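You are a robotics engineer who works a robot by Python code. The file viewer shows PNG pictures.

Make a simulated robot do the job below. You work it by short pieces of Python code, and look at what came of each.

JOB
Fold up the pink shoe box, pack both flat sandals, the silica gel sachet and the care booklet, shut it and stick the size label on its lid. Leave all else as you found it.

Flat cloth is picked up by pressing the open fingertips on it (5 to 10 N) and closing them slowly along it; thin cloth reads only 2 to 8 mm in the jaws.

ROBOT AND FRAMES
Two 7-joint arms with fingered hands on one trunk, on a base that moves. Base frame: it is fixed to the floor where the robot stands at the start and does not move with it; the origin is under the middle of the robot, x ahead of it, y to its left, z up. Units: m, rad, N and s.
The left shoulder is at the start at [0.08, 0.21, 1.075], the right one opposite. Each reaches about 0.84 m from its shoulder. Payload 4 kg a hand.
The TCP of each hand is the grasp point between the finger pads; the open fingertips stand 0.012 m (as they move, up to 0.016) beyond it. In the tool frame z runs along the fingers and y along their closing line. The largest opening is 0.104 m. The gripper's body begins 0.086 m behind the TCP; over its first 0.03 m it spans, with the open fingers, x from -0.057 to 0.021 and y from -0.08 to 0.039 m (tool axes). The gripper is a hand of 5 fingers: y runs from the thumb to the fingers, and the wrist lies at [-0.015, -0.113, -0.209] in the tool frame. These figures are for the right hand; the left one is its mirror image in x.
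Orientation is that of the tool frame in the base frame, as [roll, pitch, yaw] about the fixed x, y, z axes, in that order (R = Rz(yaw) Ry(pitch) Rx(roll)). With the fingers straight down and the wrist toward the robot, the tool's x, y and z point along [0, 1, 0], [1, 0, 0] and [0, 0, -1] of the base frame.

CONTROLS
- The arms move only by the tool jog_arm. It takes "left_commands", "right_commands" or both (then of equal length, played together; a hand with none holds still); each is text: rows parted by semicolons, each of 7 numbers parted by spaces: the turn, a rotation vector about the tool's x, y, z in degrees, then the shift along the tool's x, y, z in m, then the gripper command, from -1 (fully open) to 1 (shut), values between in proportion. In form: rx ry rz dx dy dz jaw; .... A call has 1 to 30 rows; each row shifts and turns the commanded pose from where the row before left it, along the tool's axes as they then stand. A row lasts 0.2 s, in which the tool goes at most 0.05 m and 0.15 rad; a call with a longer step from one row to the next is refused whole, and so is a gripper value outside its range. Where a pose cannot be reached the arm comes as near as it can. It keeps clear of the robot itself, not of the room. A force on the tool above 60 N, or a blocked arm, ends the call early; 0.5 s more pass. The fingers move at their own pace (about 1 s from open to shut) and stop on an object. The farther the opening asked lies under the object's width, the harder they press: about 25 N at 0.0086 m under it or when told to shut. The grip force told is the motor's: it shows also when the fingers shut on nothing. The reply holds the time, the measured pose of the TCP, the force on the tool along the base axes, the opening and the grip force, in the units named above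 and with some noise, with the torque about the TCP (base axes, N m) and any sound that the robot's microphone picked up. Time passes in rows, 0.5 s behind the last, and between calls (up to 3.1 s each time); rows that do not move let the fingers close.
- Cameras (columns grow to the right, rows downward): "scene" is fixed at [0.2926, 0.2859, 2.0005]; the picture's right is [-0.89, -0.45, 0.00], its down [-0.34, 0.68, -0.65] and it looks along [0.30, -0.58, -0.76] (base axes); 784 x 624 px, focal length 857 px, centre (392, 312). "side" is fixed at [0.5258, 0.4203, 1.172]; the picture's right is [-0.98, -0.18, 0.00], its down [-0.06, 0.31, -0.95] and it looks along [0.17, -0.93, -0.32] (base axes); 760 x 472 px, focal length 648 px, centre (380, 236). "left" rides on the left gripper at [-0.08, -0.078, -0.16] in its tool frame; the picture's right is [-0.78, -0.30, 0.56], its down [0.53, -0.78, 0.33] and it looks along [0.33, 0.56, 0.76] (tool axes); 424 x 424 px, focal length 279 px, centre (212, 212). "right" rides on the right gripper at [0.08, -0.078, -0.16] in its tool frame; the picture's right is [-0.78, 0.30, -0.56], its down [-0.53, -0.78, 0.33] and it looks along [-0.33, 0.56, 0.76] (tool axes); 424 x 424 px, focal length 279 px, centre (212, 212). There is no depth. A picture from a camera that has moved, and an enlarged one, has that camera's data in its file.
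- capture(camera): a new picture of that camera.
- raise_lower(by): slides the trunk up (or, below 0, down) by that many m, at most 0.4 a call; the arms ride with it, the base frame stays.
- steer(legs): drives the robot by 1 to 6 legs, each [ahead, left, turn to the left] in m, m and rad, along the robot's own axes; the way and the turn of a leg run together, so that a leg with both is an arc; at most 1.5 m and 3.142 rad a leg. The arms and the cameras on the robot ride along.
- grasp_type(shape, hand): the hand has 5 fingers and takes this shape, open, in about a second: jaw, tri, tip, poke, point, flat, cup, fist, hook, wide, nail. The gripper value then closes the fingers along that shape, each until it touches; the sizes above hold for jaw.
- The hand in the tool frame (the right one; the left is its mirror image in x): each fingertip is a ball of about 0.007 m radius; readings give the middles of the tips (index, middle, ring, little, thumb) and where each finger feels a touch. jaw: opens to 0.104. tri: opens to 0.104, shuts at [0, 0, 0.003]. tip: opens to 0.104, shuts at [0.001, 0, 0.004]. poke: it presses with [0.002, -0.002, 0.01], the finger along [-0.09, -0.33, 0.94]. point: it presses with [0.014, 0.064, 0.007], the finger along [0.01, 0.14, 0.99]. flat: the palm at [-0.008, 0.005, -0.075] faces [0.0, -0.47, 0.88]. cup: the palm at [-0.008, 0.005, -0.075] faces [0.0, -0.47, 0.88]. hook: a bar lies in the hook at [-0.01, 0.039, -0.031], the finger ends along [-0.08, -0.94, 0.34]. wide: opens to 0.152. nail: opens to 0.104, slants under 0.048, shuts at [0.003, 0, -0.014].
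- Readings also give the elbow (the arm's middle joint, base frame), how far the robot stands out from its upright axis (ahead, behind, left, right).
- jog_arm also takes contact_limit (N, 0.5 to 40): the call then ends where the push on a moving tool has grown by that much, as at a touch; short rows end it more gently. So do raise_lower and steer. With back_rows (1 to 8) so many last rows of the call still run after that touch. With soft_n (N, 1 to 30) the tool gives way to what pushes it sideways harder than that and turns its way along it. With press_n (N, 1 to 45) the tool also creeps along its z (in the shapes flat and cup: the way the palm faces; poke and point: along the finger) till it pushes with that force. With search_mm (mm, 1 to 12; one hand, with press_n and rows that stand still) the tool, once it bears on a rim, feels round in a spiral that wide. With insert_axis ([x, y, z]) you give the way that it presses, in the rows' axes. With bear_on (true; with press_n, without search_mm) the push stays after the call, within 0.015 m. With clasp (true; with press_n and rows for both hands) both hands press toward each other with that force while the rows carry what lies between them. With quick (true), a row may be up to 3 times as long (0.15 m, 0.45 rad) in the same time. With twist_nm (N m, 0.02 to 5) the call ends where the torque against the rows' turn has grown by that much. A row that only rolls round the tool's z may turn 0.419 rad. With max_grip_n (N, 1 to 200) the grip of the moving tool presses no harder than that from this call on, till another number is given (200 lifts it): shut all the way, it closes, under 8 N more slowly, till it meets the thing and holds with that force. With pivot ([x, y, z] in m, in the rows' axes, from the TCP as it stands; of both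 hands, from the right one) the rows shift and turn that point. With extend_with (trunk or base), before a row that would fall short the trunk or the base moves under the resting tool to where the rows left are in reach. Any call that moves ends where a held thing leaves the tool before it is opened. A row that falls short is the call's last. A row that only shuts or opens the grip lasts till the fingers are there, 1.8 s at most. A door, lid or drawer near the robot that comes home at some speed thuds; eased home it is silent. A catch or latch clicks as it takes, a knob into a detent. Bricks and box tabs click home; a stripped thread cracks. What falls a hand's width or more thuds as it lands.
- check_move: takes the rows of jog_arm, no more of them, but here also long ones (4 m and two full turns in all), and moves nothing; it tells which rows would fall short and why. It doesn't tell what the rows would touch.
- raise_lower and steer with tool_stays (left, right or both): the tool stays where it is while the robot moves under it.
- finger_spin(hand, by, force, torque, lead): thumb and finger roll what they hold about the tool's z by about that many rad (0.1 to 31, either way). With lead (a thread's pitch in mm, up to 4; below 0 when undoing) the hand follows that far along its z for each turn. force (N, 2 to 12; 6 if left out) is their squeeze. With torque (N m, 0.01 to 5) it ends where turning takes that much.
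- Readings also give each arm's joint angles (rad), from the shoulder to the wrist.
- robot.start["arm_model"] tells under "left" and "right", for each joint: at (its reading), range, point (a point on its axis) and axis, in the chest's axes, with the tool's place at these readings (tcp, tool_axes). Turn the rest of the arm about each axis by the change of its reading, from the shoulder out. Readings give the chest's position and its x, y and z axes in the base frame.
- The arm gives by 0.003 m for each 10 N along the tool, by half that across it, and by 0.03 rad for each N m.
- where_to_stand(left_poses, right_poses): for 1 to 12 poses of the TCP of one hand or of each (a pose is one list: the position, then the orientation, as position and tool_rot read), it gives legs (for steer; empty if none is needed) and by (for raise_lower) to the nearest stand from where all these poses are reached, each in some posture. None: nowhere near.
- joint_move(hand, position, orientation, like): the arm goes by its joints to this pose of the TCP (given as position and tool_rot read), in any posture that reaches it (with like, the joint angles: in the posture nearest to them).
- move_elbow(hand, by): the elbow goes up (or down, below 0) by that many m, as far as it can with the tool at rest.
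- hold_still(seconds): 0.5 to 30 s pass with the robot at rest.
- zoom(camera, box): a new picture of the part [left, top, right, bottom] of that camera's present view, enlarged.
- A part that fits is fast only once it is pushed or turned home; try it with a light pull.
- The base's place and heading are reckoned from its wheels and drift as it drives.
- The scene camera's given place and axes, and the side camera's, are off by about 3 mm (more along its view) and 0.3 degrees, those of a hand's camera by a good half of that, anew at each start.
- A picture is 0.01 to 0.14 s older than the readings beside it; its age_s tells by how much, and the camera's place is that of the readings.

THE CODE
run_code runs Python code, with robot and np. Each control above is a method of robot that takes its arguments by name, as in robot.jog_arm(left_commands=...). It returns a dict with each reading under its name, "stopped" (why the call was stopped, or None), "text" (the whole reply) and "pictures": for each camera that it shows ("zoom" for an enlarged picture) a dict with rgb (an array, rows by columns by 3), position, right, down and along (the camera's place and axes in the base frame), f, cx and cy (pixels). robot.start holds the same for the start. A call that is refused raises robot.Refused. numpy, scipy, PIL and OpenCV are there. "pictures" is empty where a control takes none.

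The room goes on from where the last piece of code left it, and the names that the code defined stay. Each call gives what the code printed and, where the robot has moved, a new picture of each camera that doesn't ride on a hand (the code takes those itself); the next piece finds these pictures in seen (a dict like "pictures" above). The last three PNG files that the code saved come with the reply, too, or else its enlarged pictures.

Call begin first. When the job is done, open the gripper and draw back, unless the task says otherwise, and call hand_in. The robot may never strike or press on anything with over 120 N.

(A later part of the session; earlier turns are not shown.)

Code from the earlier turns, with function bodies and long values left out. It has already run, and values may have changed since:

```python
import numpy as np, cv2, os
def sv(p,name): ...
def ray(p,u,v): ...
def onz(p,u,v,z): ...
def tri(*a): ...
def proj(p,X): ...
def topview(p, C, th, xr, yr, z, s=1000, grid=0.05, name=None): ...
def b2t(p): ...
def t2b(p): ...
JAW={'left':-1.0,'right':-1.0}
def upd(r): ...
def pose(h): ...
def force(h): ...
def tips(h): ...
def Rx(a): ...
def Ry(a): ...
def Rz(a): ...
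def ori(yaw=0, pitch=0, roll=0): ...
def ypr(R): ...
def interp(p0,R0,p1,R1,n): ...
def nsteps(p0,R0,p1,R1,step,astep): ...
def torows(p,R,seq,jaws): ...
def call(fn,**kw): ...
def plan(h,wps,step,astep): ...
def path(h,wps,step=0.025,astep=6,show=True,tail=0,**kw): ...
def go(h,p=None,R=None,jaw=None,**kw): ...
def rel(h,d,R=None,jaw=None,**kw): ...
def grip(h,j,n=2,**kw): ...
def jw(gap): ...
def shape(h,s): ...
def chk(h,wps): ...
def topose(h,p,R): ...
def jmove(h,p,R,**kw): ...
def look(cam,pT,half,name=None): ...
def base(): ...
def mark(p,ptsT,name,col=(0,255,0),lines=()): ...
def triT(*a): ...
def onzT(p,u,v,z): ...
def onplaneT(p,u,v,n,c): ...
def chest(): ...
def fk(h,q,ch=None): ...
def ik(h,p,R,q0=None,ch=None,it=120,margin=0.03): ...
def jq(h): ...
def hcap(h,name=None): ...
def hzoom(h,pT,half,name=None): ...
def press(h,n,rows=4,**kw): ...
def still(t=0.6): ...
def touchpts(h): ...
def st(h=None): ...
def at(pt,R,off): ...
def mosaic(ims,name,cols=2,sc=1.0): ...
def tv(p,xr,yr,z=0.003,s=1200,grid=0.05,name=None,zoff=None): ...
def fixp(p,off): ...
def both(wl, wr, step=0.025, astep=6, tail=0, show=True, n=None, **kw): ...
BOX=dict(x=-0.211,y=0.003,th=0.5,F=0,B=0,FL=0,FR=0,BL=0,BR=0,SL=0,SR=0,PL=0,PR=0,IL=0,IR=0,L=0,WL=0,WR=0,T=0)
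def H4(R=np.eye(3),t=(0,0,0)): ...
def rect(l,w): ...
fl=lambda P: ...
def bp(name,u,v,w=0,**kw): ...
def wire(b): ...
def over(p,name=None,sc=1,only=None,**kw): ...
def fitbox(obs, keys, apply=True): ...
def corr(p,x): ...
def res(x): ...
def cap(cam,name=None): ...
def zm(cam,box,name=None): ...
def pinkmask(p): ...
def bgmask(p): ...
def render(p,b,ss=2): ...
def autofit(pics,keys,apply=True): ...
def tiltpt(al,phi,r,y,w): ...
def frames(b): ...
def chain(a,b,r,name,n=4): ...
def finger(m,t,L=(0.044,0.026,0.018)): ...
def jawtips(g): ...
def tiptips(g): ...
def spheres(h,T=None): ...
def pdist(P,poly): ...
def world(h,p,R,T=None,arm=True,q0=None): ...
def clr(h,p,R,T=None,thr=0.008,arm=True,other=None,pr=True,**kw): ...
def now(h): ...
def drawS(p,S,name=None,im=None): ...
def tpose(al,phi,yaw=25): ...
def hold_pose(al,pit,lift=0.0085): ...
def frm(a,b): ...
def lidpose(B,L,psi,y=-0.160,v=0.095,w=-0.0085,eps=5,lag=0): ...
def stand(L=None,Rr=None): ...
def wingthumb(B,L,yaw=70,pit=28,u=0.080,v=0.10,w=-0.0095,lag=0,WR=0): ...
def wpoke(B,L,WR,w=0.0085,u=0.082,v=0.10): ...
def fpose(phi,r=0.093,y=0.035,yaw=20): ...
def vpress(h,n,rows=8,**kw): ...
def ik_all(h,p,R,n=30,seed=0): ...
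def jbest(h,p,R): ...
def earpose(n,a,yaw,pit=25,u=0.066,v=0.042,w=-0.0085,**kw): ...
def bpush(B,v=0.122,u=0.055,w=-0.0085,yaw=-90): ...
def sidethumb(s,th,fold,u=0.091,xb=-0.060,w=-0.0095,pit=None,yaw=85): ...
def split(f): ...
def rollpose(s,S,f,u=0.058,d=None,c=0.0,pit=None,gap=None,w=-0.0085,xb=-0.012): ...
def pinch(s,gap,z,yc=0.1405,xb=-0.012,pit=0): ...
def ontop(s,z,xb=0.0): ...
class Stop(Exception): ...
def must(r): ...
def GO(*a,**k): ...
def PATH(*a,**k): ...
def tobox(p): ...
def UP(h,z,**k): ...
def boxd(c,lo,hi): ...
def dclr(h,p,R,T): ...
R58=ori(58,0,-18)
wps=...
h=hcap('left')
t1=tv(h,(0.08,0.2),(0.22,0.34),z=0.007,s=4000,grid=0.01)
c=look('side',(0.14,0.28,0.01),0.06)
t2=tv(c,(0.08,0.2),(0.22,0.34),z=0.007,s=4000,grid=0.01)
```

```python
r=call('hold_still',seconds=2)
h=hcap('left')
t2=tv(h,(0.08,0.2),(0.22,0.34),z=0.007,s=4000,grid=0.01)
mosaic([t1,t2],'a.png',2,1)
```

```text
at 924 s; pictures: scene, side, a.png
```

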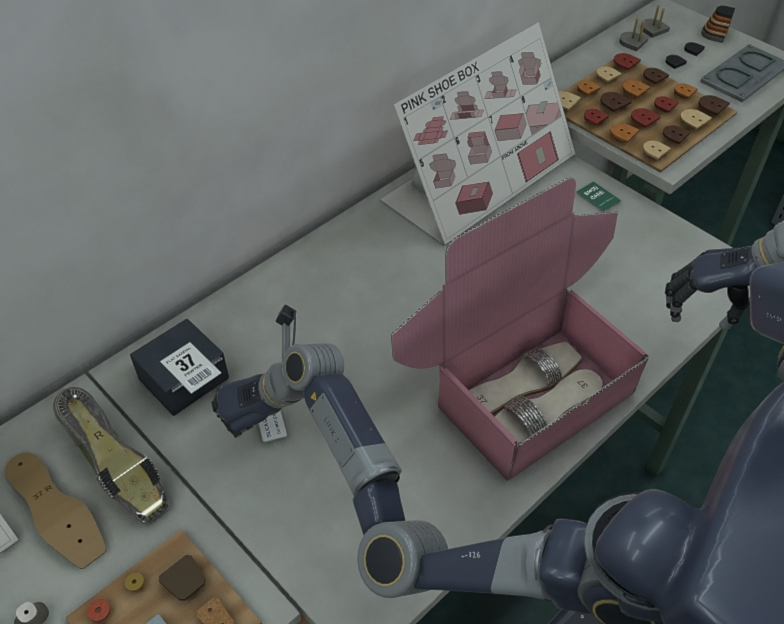

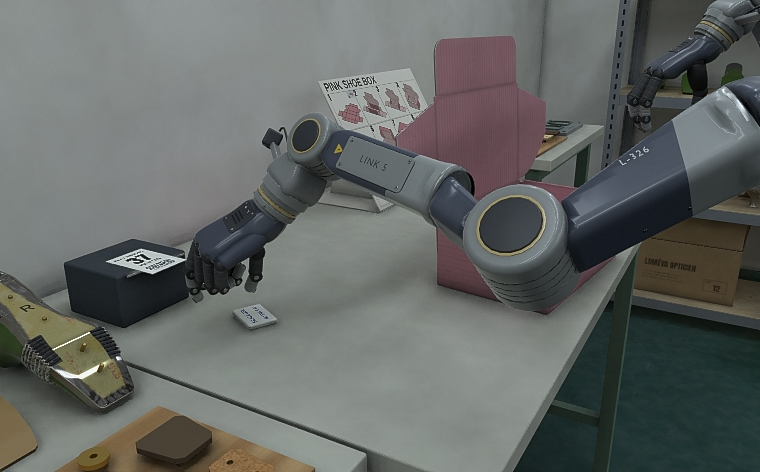

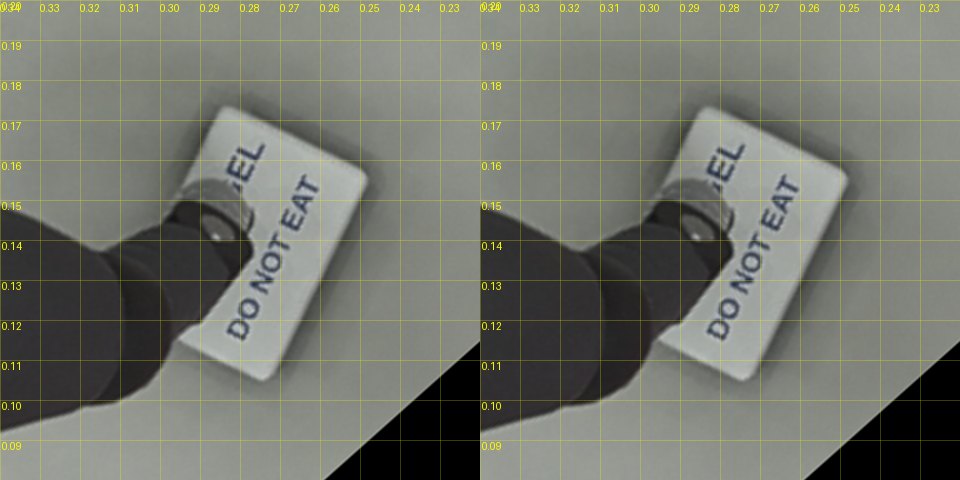

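```python
S0=np.array([0.139,0.279,0.004])
for roll in (0,-5,-10):
    R=ori(63,0,roll)
    clr('left',S0+[0,-0.01,0.004],R,tiptips(0.05),thr=0.06); print(dclr('left',S0+[0,-0.01,0],R,tiptips(0.05)))
    print(chk('left',[(S0+[0,0,0.05],R,0),(S0,R,0)])['text'][:80])
print(jq('left'))
```

```text
l [0.139 0.269 0.008] [63. -0.  0.] I3/table:-3 T3/table:-3 I2/table:12 T2/table:14 M2/table:32 fore/WL:32 R1/table:32 M3/table:33 R2/table:33 M1/table:34
((91, 'I1'), (65, 'knuck'), (-7, 'I3'), np.float64(0.0001))
every row is in reach
left fingertips at the last pose, as now bent (base frame): [[0.861, -0.309, 0.78], [0.827, -0.329, 0.831], [0.814, -0.32, 0.839], [0.805, -0.312, 0.845], [0.811, -0.357, 0.781]]
every row is in reach
left fingertips at the last pose, as now bent (base frame)
l [0.139 0.269 0.008] [63. -0. -5.] T3/table:-3 I3/table:-3 I2/table:12 T2/table:14 R1/table:30 R2/table:31 M2/table:31 M3/table:32 M1/table:33 wrist/WL:35
((94, 'I1'), (71, 'I1'), (-7, 'T3'), np.float64(0.0))
every row is in reach
left fingertips at the last pose, as now bent (base frame): [[0.861, -0.309, 0.78], [0.824, -0.326, 0.83], [0.81, -0.316, 0.836], [0.801, -0.308, 0.841], [0.811, -0.357, 0.781]]
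every row is in reach
left fingertips at the last pose, as now bent (base frame)
l [0.139 0.269 0.008] [ 63.  -0. -10.] T3/table:-3 I3/table:-3 I2/table:12 T2/table:14 R1/table:27 R2/table:28 M2/table:30 M3/table:31 wrist/WL:31 L1/table:31
((97, 'I2'), (74, 'I1'), (-7, 'T3'), np.float64(0.0))
every row is in reach
left fingertips at the last pose, as now bent (base frame): [[0.862, -0.309, 0.78], [0.821, -0.323, 0.828], [0.807, -0.313, 0.834], [0.798, -0.304, 0.837], [0.811, -0.358, 0.781]]
every row is in reach
left fingertips at the last pose, as now bent (base frame)
[ 0.417  1.096 -0.927  0.888  0.237 -1.248  1.433]
at 924 s; pictures: scene, side
```

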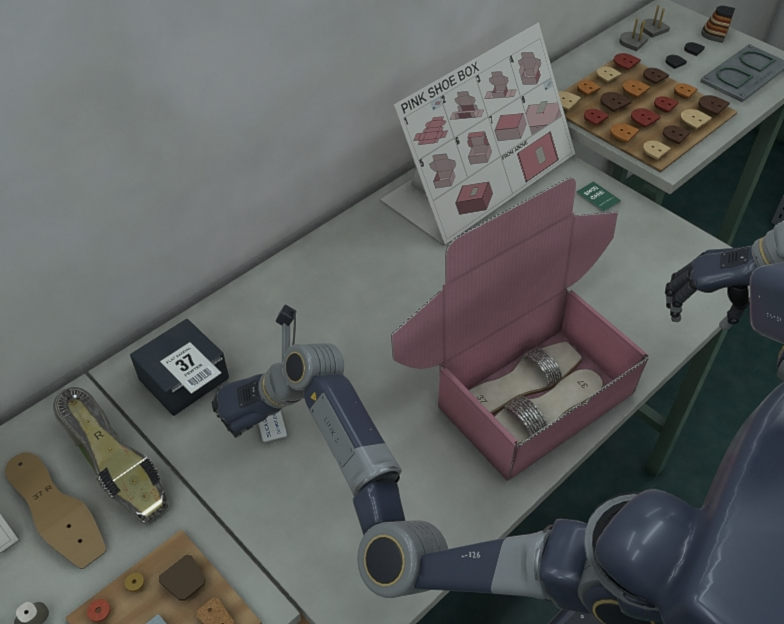

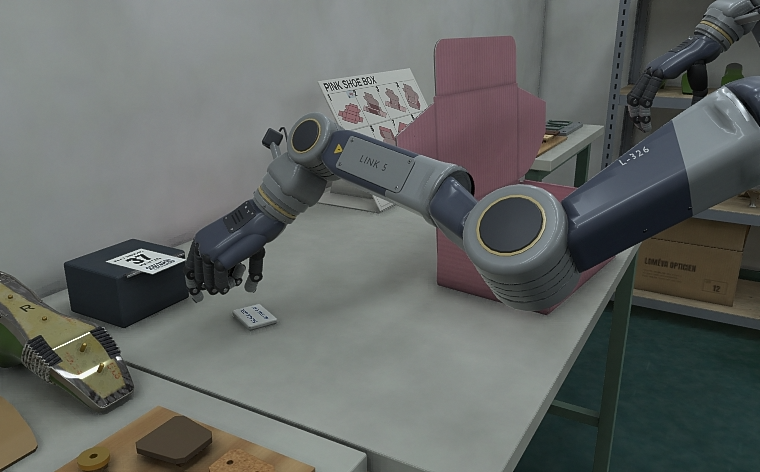

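```python
Rs=ori(63,0,-2)
GO('left',np.array([0.139,0.279,0.04]),Rs,jw(0.055),step=0.015)
shape('left','nail'); grip('left',jw(0.047),3)
GO('left',np.array([0.139,0.279,0.012]),Rs,jw(0.047),step=0.008,tail=2)
T=tips('left'); print(T[0],T[4],(T[0]+T[4])/2)
h=hcap('left','a.png')
t2=tv(h,(0.08,0.2),(0.22,0.34),z=0.007,s=4000,grid=0.01,name='b.png')
c=look('side',(0.14,0.28,0.02),0.07,'c.png')
```

```text
left p [0.1385 0.2774 0.0396] ypr [63.2 -0.3 -1.7] F [-0.5 -0.8 -0.8]  gap 0.055 gf 0.1 tip 
left p [0.1388 0.2776 0.0396] ypr [63.1 -0.3 -1.8] F [ 0.1 -0.2 -0.1] m gap 0.0461 gf 0.0 nail 
left p [0.1402 0.2785 0.012 ] ypr [63.2  0.1 -1.9] F [-0.2 -0.4  0.1] m gap 0.0462 gf 0.1 nail 
[0.1539 0.3049 0.0268] [0.1268 0.2502 0.0258] [0.1404 0.2776 0.0263]
at 929 s; pictures: scene, side, a.png, b.png, c.png
```

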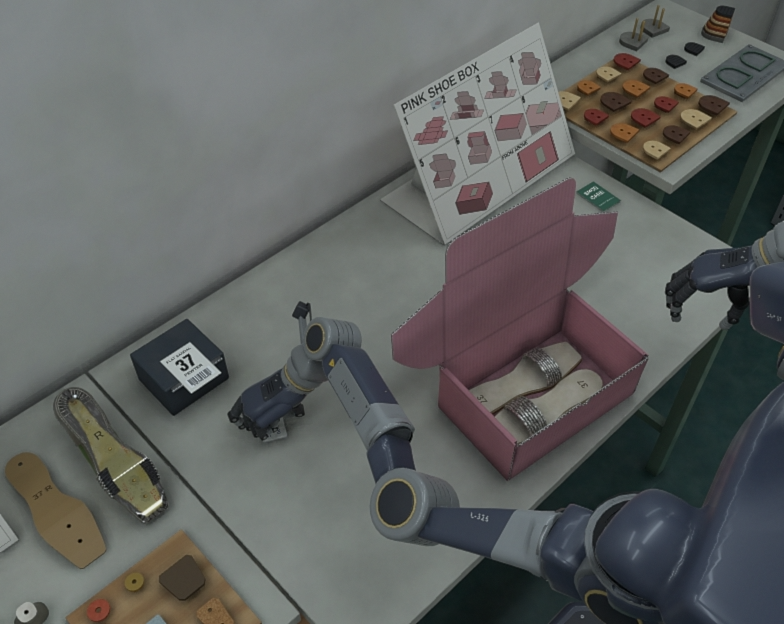

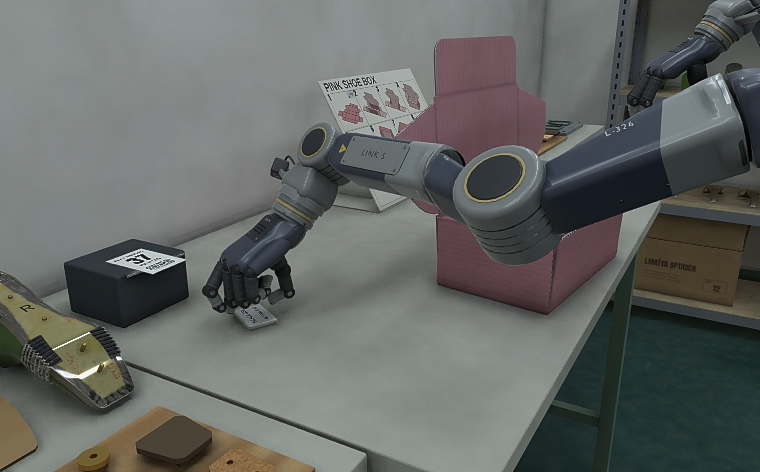

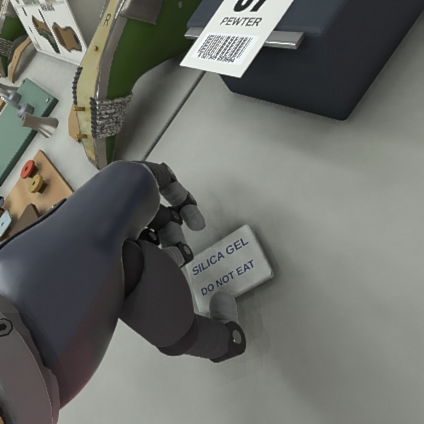

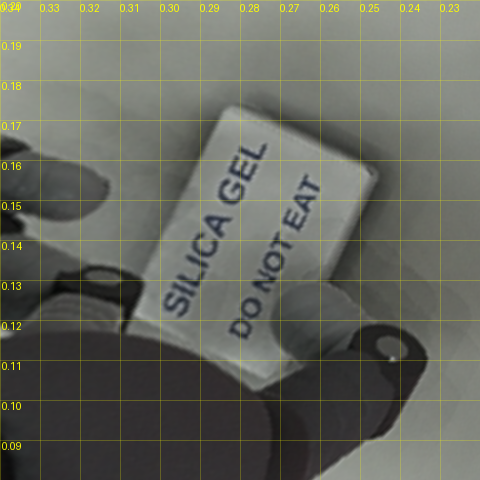

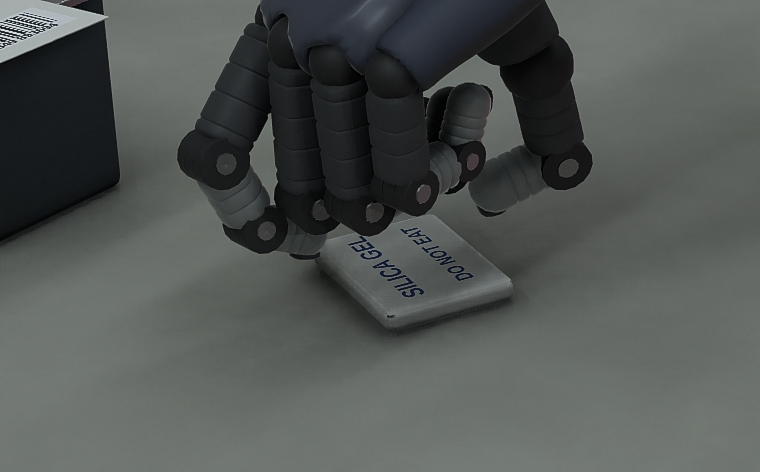

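```python
r=go('left',np.array([0.139,0.2775,-0.012]),Rs,jw(0.047),step=0.004,contact_limit=2)
print(tips('left')[[0,4]])
press('left',3,3)
JAW['left']=1.0
r=press('left',3,6,max_grip_n=5)
print(r['left_touch'], tips('left')[[0,4]])
must(rel('left',np.array([0,0,0.032]),jaw=1,step=0.008,tail=2))
h=hcap('left','a.png')
c=look('side',(0.14,0.28,0.02),0.07,'c.png')
```

```text
>> stopped in row 7 (left hand): the force on the tool changed by as much as was asked; the commanded pose now lies on the row's line, as far along as the tool got
left p [ 0.1401  0.2806 -0.0056] ypr [63.1  0.1 -2. ] F [-0.   0.1 -0.3]  gap 0.0464 gf 0.0 nail 
[[0.1539 0.307  0.0092]
 [0.1266 0.2523 0.0082]]
left p [ 0.1401  0.2803 -0.0059] ypr [63.1  0.1 -2. ] F [0.  0.2 2.2] m gap 0.0461 gf 0.1 nail {'I': array([0.1569, 0.302 , 0.0006]), 'T': array([0.1247, 0.2585, 0.0001])}
left p [ 0.1398  0.2794 -0.0068] ypr [63.1  0.2 -2. ] F [ 0.  -0.   2.6] m gap 0.0362 gf 4.9 nail {'I': array([0.1516, 0.2959, 0.0067]), 'T': array([0.1298, 0.2601, 0.0065])}
[[-0.0035, 0.0202, -0.0133], None, None, None, [-0.0003, -0.0216, -0.0134]] [[0.1524 0.3009 0.0075]
 [0.1291 0.2555 0.0076]]
left p [0.1393 0.2792 0.0232] ypr [63.1  0.1 -2. ] F [ 0.4 -0.4  0.6] m gap 0.0361 gf 4.5 nail {'I': array([0.1497, 0.2968, 0.0373]), 'T': array([0.1306, 0.2611, 0.0369])}
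at 935 s; pictures: scene, side, a.png, c.png
```

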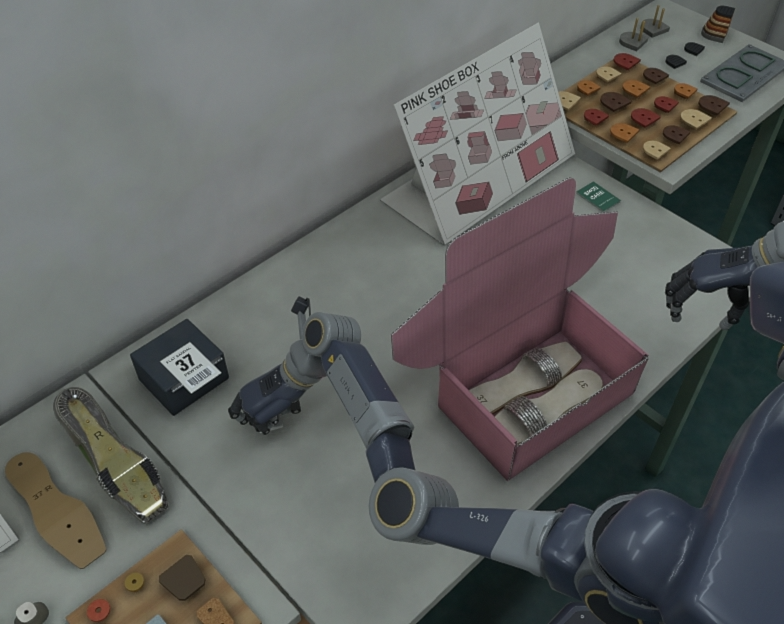

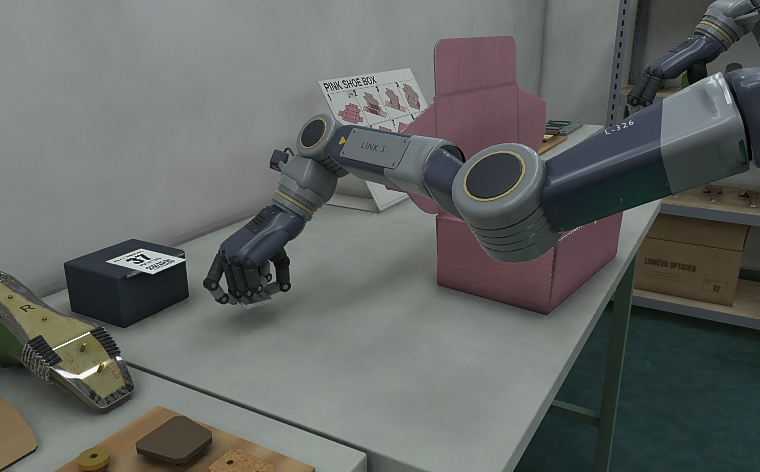

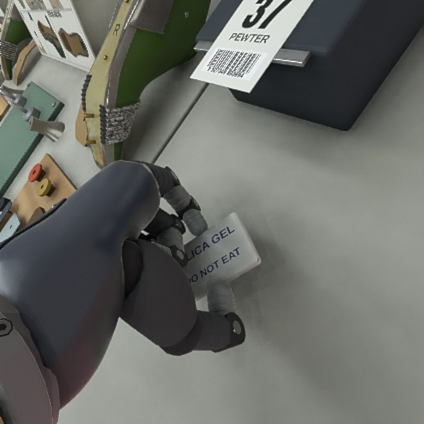

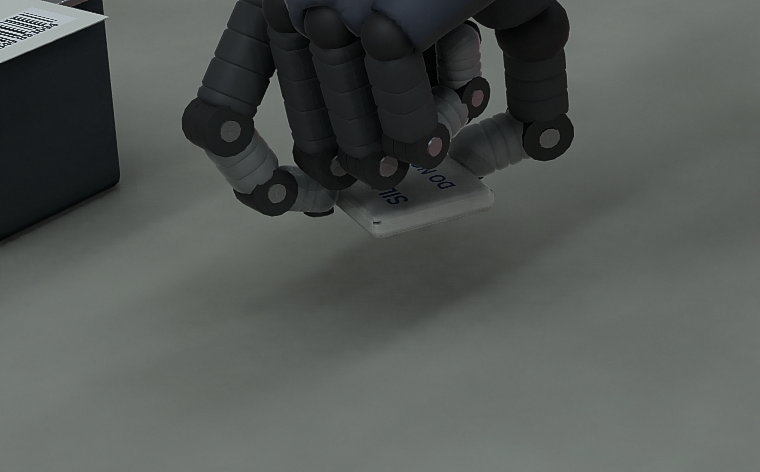

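```python
GO('right',np.array([-0.22,-0.50,0.23]),ori(20,0))
sc=cap('scene'); sd=cap('side'); BOX['x']+=0.003
Rp=Rz(BOX['th'])@ori(-90,0)
pp=bp('base',-0.022,-0.055,0.01)
wps=[(np.array([0.10,0.32,0.10]),ori(45,0),1),(np.array([-0.08,0.33,0.15]),ori(0,0),1),(np.array([-0.19,0.15,0.16]),ori(-60,0),1),(pp+[0,0,0.14],Rp,1)]
for p,R,j in wps: clr('left',p,R,now('left')[2] if False else tiptips(0.04),thr=0.04)
print(chk('left',wps+[(pp,Rp,1)])['text'][:30])
clr('left',pp,Rp,tiptips(0.06),thr=0.03)
```

```text
right p [-0.2193 -0.4981  0.2303] ypr [20.3 -0.2  0.1] F [ 0.1 -0.2 -0.2]  gap 0.0535 gf 0.1 jaw 
l [0.1  0.32 0.1 ] [45. -0.  0.] 
l [-0.08  0.33  0.15] [ 0. -0.  0.] 
l [-0.19  0.15  0.16] [-60.  -0.   0.] 
l [-0.163 -0.146  0.152] [-97.4  -0.    0. ] 
every row is in reach
left fingertips at the last pose, as now bent (base frame): [[0.396, -0.652, 0.808], [0.419, -0.632, 0.851], [0.434, -0.637, 0.858], [0.445, -0.641, 0.864], [0.42, -0.606, 0.809]]
every row is in reach
left fin
l [-0.163 -0.146  0.012] [-97.4  -0.    0. ] I3/base:-2 T3/base:-2 I3/table:0 T3/table:1 I2/base:13 T2/base:15 I2/table:16 T2/table:18 I1/IR:26 I2/IR:27
at 938 s; pictures: scene, side
```

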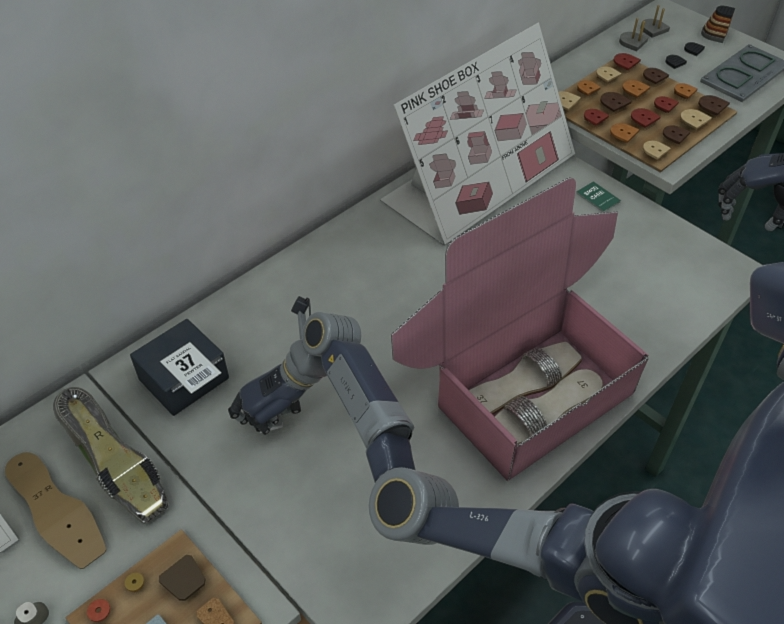

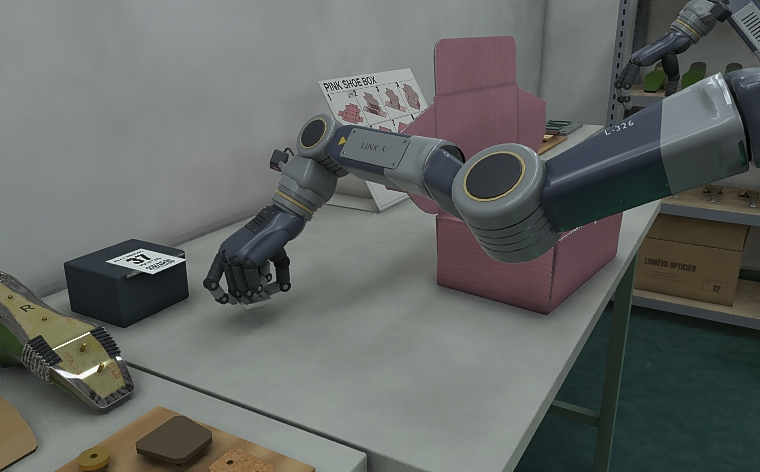

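```python
PATH('left',wps,step=0.02,astep=5,tail=2)
h=hcap('left','a.png')
over(h,'b.png',sc=2,only=['base','F','B','SL','SR','IL','IR'])
```

```text
left p [-0.1631 -0.1424  0.1543] ypr [-97.4   0.4   0.2] F [-0.1 -0.2  0. ] m gap 0.0361 gf 5.5 nail {'I': array([-0.1676, -0.1614,  0.168 ]), 'T': array([-0.1599, -0.1228,  0.1682])}
at 948 s; pictures: scene, side, a.png, b.png
```

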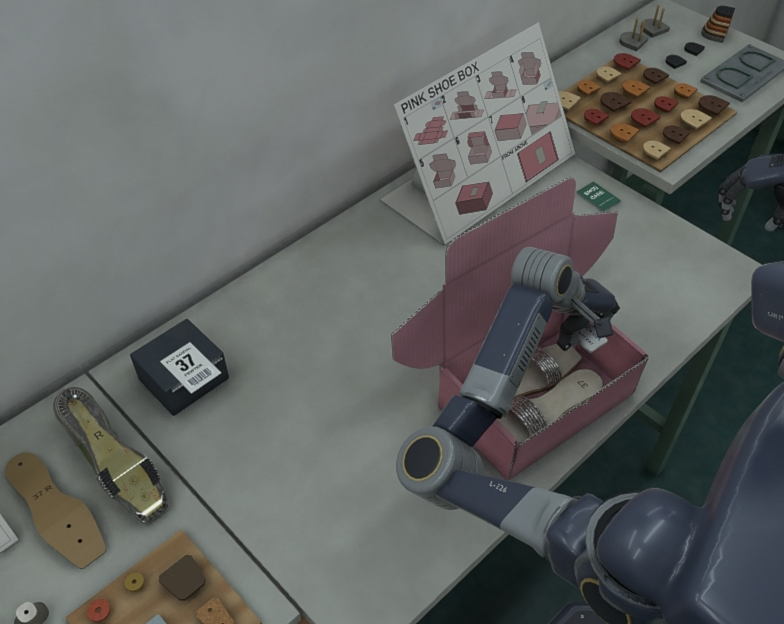

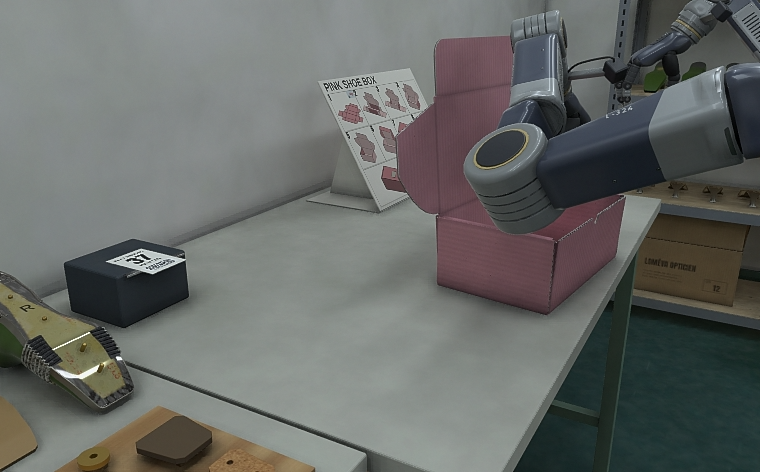

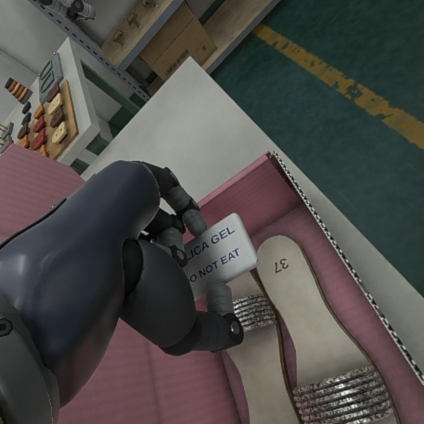

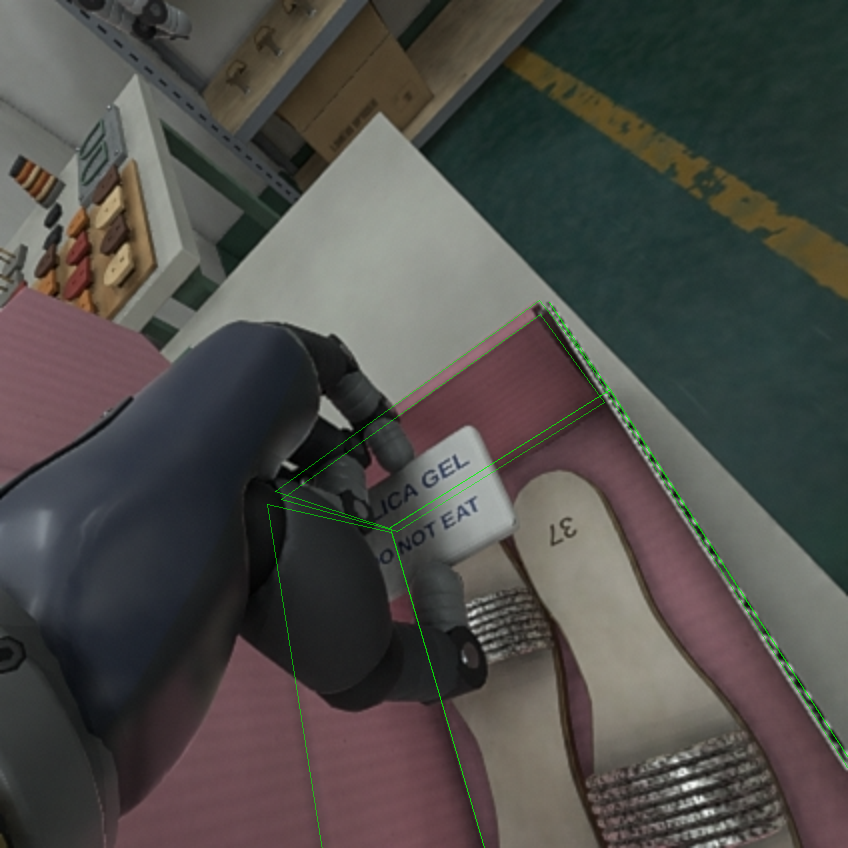

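```python
pp=bp('base',-0.026,-0.058,0.008)
GO('left',pp+[0,0,0.05],Rp,1,step=0.012,contact_limit=3)
r=go('left',pp,Rp,1,step=0.005,contact_limit=2)
h=hcap('left','a.png')
```

```text
left p [-0.1667 -0.1488  0.0592] ypr [-97.7   0.2   0.1] F [ 0.1 -0.3 -0.6]  gap 0.0348 gf 4.5 nail {'I': array([-0.1718, -0.1668,  0.0737]), 'T': array([-0.1669, -0.1287,  0.0728])}
left p [-0.1708 -0.1481  0.0093] ypr [-97.3  -0.2   0.1] F [-0.2  0.2 -1.1]  gap 0.0348 gf 5.5 nail {'I': array([-0.1749, -0.1668,  0.0235]), 'T': array([-0.1699, -0.1282,  0.023 ])}
at 954 s; pictures: scene, side, a.png
```

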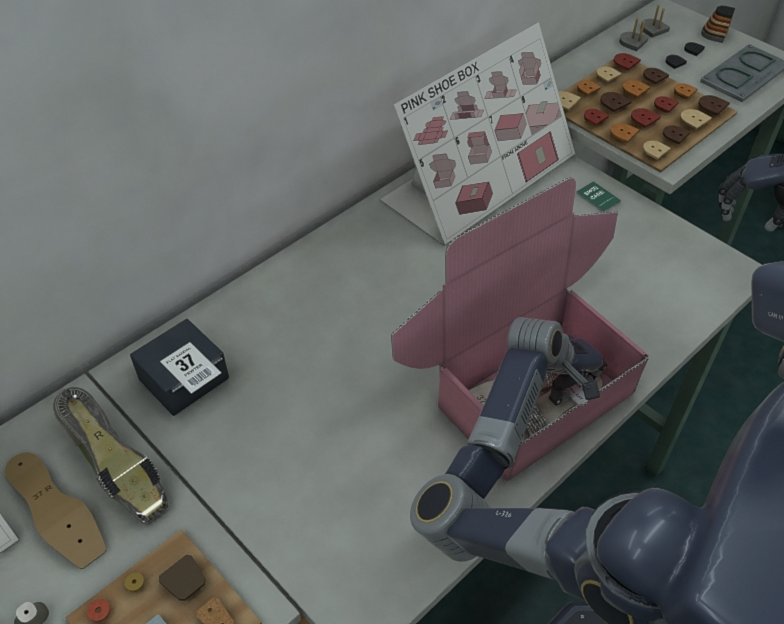

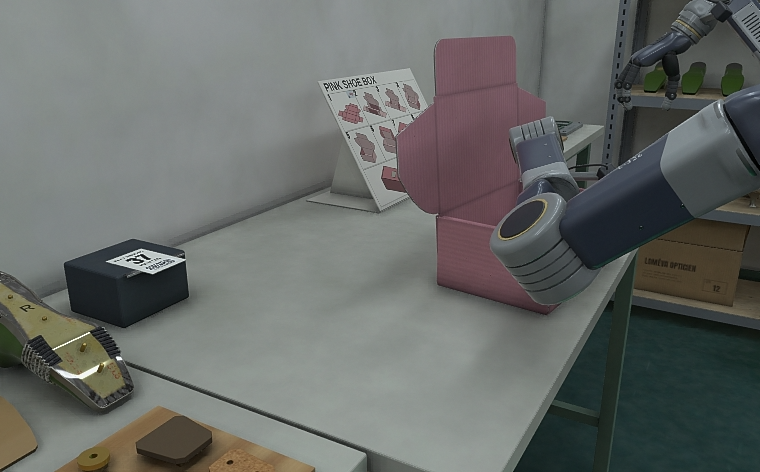

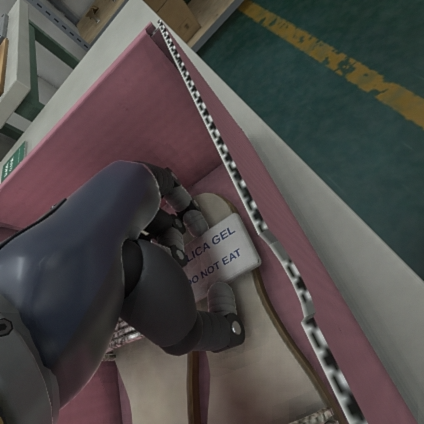

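```python
p,_=pose('left')
go('left',p+[0.004,0,-0.001],Rp,1,step=0.003)
grip('left',jw(0.047),4)
UP('left',0.16,step=0.012)
h=hcap('left','a.png')
```

```text
left p [-0.1642 -0.1466  0.008 ] ypr [-97.1  -0.1   0.1] F [-0.5  0.2  0.1]  gap 0.0348 gf 5.1 nail {'I': array([-0.1689, -0.1652,  0.0221]), 'T': array([-0.163 , -0.1263,  0.0227])}
left p [-0.1641 -0.1464  0.0079] ypr [-97.1  -0.2   0.1] F [ 0.  -0.2  0. ] m gap 0.046 gf 0.1 nail 
left p [-0.1639 -0.1474  0.1586] ypr [-97.3  -0.3   0. ] F [0.1 0.7 0.8]  gap 0.0468 gf 0.1 nail
at 960 s; pictures: scene, side, a.png
```

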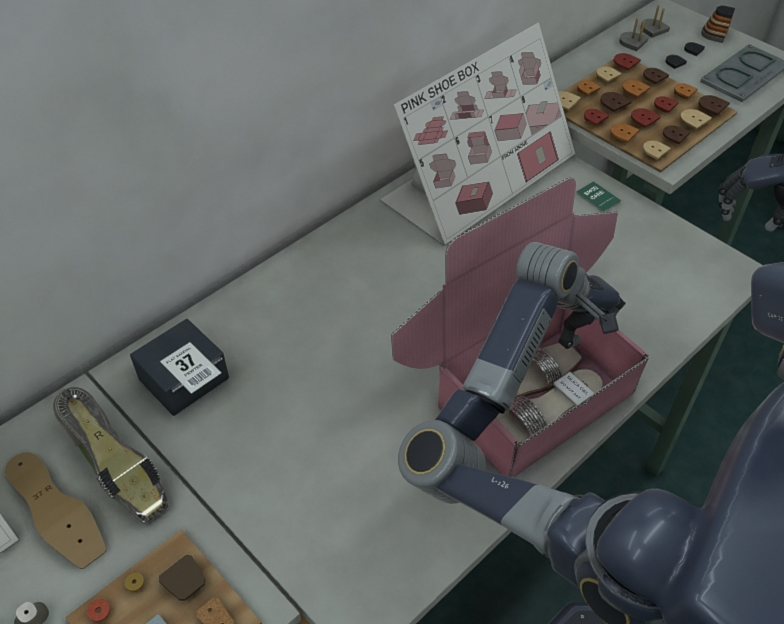

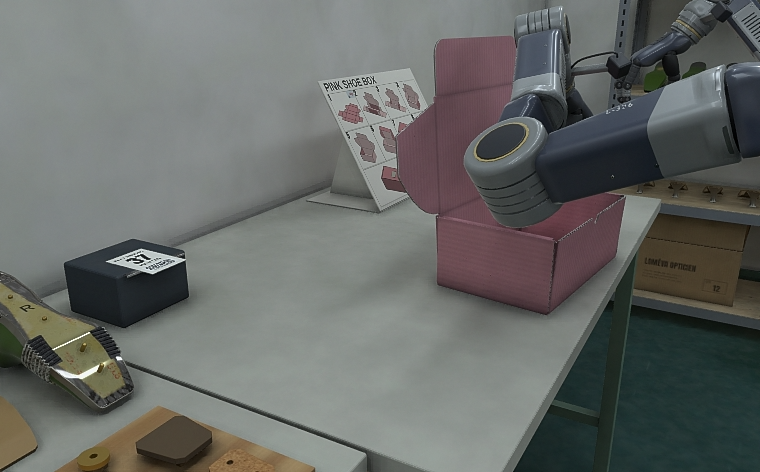

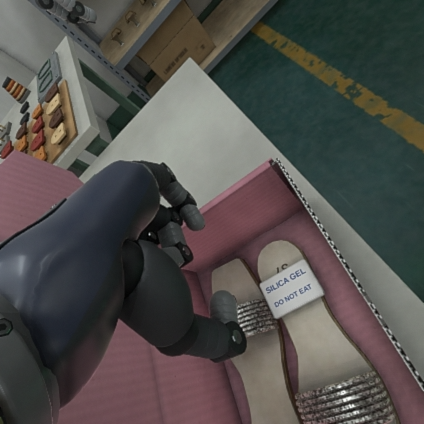

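```python
PATH('left',[(np.array([-0.22,0.0,0.2]),ori(-70,0),jw(0.047)),(np.array([-0.29,0.30,0.24]),ori(-20,0),jw(0.047))])
must(call('steer',legs=[[0.0,-0.24,0]]))
print(base()); st('left'); st('right')
B0=np.array([0.12,-0.593,0.012]); Rk=ori(85.5,0)
print(chk('right',[(B0+[-0.02,0,0.08],Rk,0),(B0,Rk,0)])['text'][:200])
print(ik('right',B0,Rk))
```

```text
left p [-0.291   0.3006  0.2391] ypr [-20.   -0.3  -0.3] F [-0.5  0.7 -0.3]  gap 0.0468 gf 0.0 nail 
(array([-0.558 , -0.2384]), np.float64(0.02357880096803777), 1.1216)
left p [-0.2923  0.0649  0.2393] ypr [-19.8  -0.3  -0.3] F [ 0.4 -0.7 -0.4]  gap 0.0468 gf 0.1 nail 
right p [-0.2193 -0.7326  0.2306] ypr [20.4 -0.2  0.2] F [ 0.3 -0.8  0.4]  gap 0.0535 gf 0.0 jaw 
right hand would fall short: row 8, 9, 10, 11 (row 8: joint 4 at its end (1 is at the shoulder); short by 0.011 m and 0.035 rad; no clear posture reaches the last pose from here; it does with the base 0.2 m ahead and 0.0 to the left; with extend_with the robot looks for a place from which the rows are in reach)
right fingertips at the last pose, as now bent (base frame): [[0.537, -1.114, 0.787], [0.553, -1.121, 0.787], [0.568, -1.128, 0.791], [0.582, -1.132, 0.804], [0.514, -1.182, 0.789]]
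right hand would fall short: row 8, 9, 10, 11 (row 8: joint 4 at its end (1 is at the shoulder); short by 0.011 m and 0.035 rad; no clear posture reaches the last pose from here; it does with the base
(array([ 0.4458,  1.3694, -0.9025,  0.0649,  1.4988, -1.4694, -1.9463]), np.float64(0.058730860192098486))
at 968 s; pictures: scene, side
```

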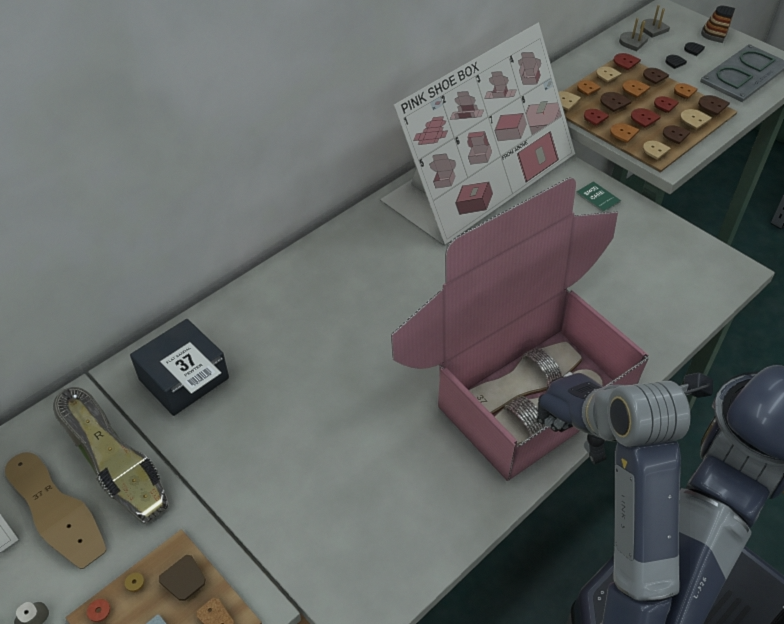

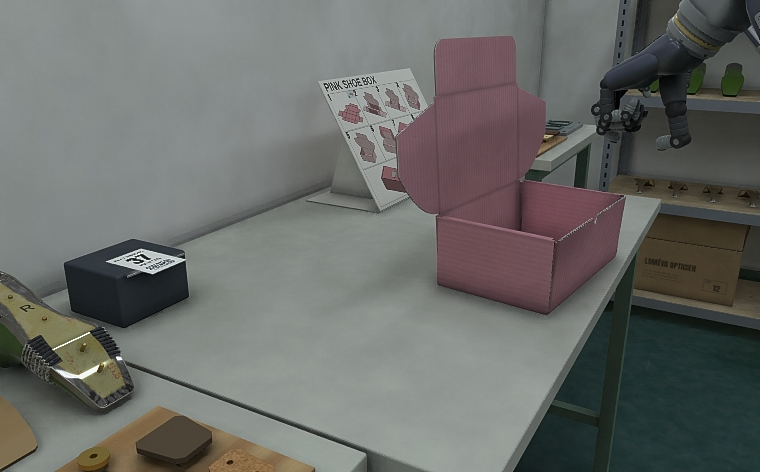

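```python
Rk=ori(-4.5,0)
GO('right',np.array([-0.05,-0.62,0.14]),Rk,-1)
shape('right','tri')
GO('right',np.array([0.11,-0.593,0.06]),Rk,jw(0.095),tail=2)
print(tips('right'))
h=hcap('right','a.png')
t2=tv(h,(0.05,0.19),(-0.67,-0.53),z=0.004,s=4000,grid=0.01,name='b.png')
c=hzoom('right',np.array([0.09,-0.58,0.002]),0.03); 
from PIL import Image
Image.fromarray(c['rgb']).save('c.png')
```

```text
right p [-0.0526 -0.6199  0.1394] ypr [-4.2  0.1 -0.3] F [-0.3 -0.1  0. ]  gap 0.1018 gf 0.1 jaw 
right p [ 0.1144 -0.5918  0.0598] ypr [-4.8  0.   0.1] F [ 0.3  0.1 -0.1] m gap 0.0957 gf 0.0 tri 
[[ 0.1684 -0.588   0.0559]
 [ 0.167  -0.606   0.0561]
 [ 0.1046 -0.616   0.1152]
 [ 0.1029 -0.6277  0.1217]
 [ 0.0594 -0.5868  0.0566]]
at 974 s; pictures: scene, side, a.png, b.png, c.png
```

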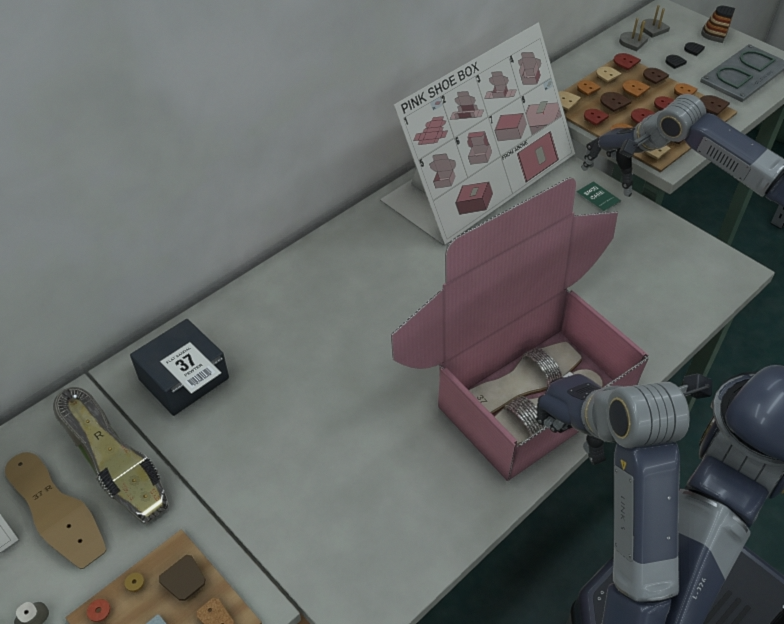

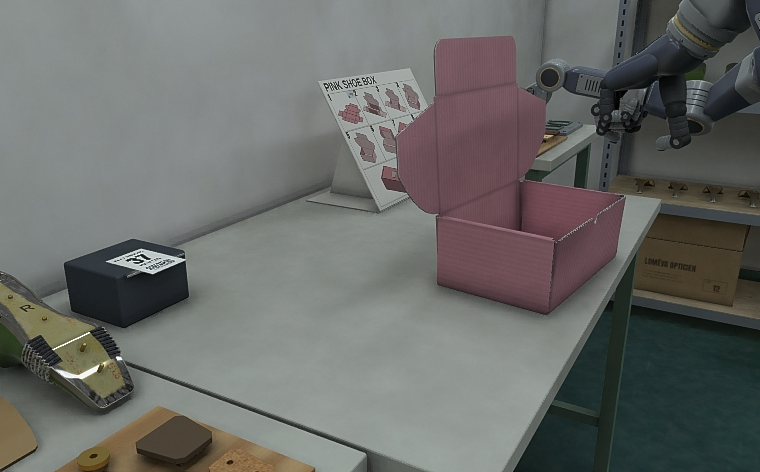

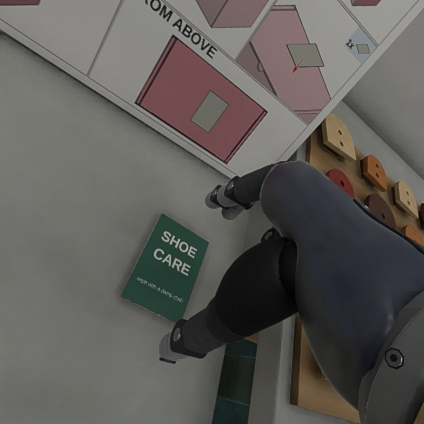

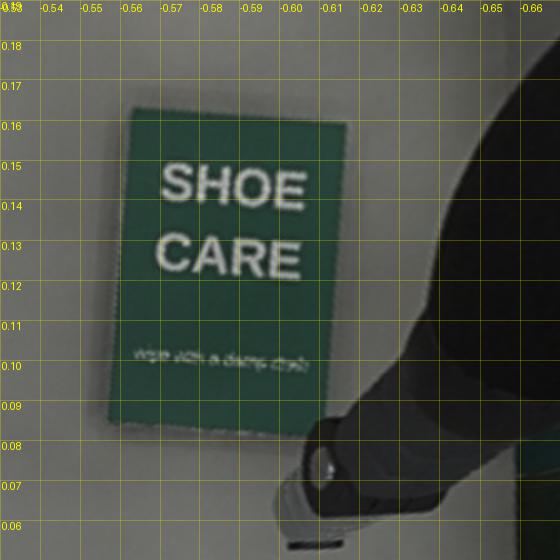

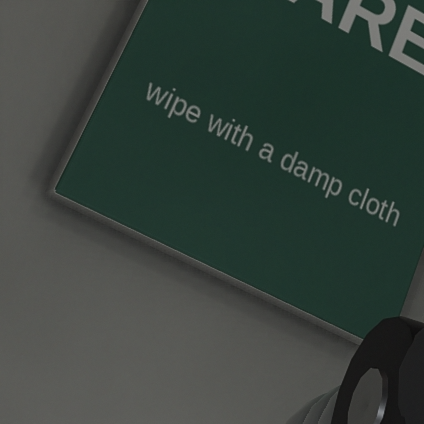

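```python
z=zm('right',[120,20,290,190],'b.png')
import cv2
r=go('right',np.array([0.122,-0.587,0.03]),Rk,jw(0.095),step=0.01)
r=go('right',np.array([0.122,-0.587,0.005]),Rk,jw(0.095),step=0.004,contact_limit=2)
r=press('right',4,4)
print(tips('right'), r['right_touch'])
h=hcap('right','a.png')
```

```text
right p [ 0.1213 -0.5874  0.0314] ypr [-4.3 -0.1  0.2] F [-0.4 -0.7 -1.1]  gap 0.0957 gf 0.0 tri 
  >> stopped in row 7 (right hand): the force on the tool changed by as much as was asked; the commanded pose now lies on the row's line, as far along as the tool got
right p [ 0.1211 -0.5867  0.0121] ypr [-4.4  0.2  0.1] F [0.1 1.4 0. ]  gap 0.0957 gf 0.1 tri 
right p [ 0.1221 -0.5881  0.0108] ypr [-4.3  0.6 -0.1] F [-0.5  0.   2.5] m gap 0.0951 gf 0.0 tri {'M': array([ 0.1775, -0.6031, -0.0006])}
[[ 0.176  -0.5839  0.0075]
 [ 0.1747 -0.6007  0.0077]
 [ 0.1119 -0.6123  0.0661]
 [ 0.1103 -0.624   0.0726]
 [ 0.067  -0.5837  0.007 ]] [None, [-0.0107, 0.0563, 0.012], None, None, None]
at 978 s; pictures: scene, side, b.png, a.png
```

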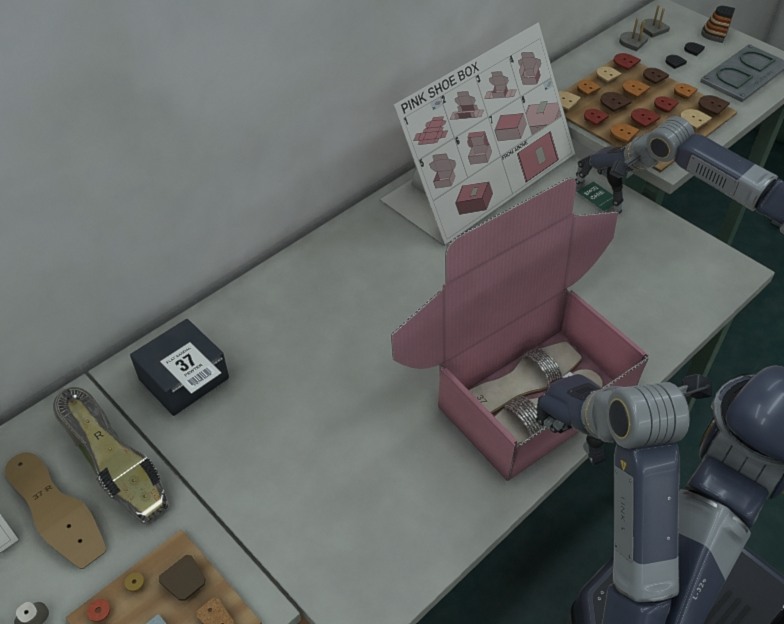

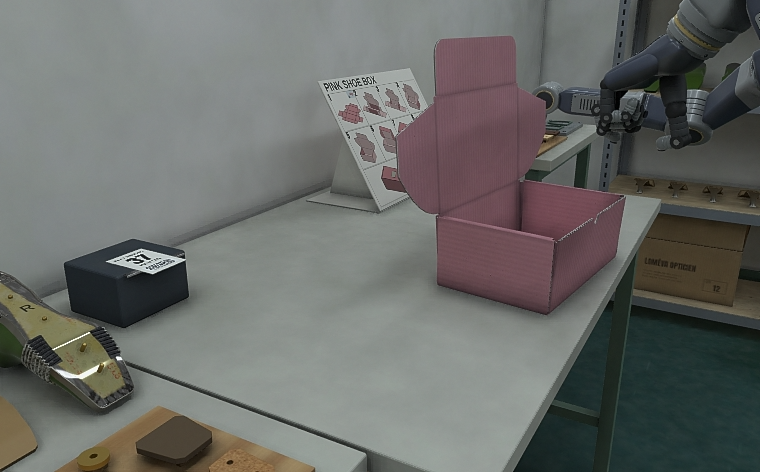

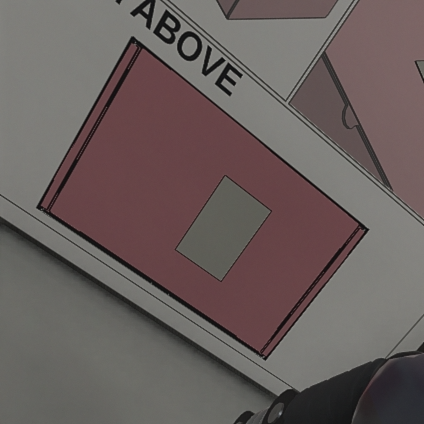

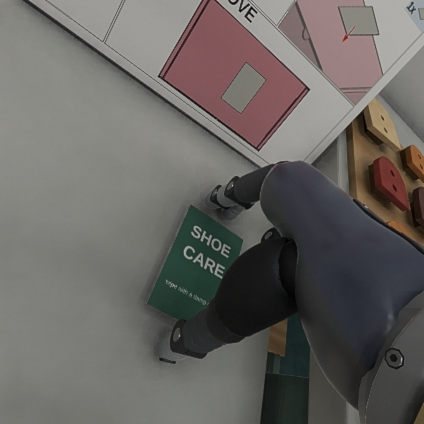

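```python
z=zm('right',[145,-0,320,175],'b.png') 
H=cv2.getPerspectiveTransform(np.float32([[135,38],[369,229],[265,358],[38,207]]),np.float32([[-0.147,0.09],[0.147,0.09],[0.147,-0.09],[-0.147,-0.09]]))
q=cv2.perspectiveTransform(np.float32([[[226,176],[272,211],[222,282],[175,249]]]),H)[0]; print(q,q.mean(0))
JAW['right']=1.0
r=press('right',4,5,max_grip_n=6)
print(r['right_touch'],tips('right'))
r=rel('right',np.array([0,0,0.02]),jaw=1,step=0.005,tail=2)
h=hcap('right','a.png')
s=look('scene',(0.12,-0.587,0.02),0.08,'c.png')
```

```text
[[-0.0095  0.0438]
 [ 0.05    0.0442]
 [ 0.0517 -0.046 ]
 [-0.0104 -0.0458]] [ 0.0204 -0.0009]
right p [ 0.1221 -0.5879  0.0112] ypr [-4.3  0.5  0.1] F [ 0.6 -0.2  4.1] m gap 0.0745 gf 5.3 tri {'I': array([ 0.164 , -0.5816,  0.0044]), 'M': array([ 0.166 , -0.6027,  0.0018]), 'T': array([ 0.0782, -0.5823,  0.0016])}
[[0.0094, 0.0413, 0.0072], [-0.0115, 0.0448, 0.0098], None, None, [0.0023, -0.0443, 0.0092]] [[ 0.1689 -0.5829  0.0073]
 [ 0.1672 -0.5999  0.0072]
 [ 0.1127 -0.6124  0.0677]
 [ 0.1109 -0.6232  0.0738]
 [ 0.0782 -0.5847  0.0078]]
  >> stopped in row 4 (right hand): the held thing left the tool; the commanded pose is now the measured one
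right p [ 0.1202 -0.5868  0.0217] ypr [-4.3  0.3  0.1] F [0.7 0.6 0.4]  gap 0.0473 gf 0.0 tri 
Traceback (most recent call last):
  File "code152", line 9, in <module>
    s=look('scene',(0.12,-0.587,0.02),0.08,'c.png')
ValueError: The truth value of an array with more than one element is ambiguous. Use a.any() or a.all()
at 982 s; pictures: scene, side, b.png, a.png
```

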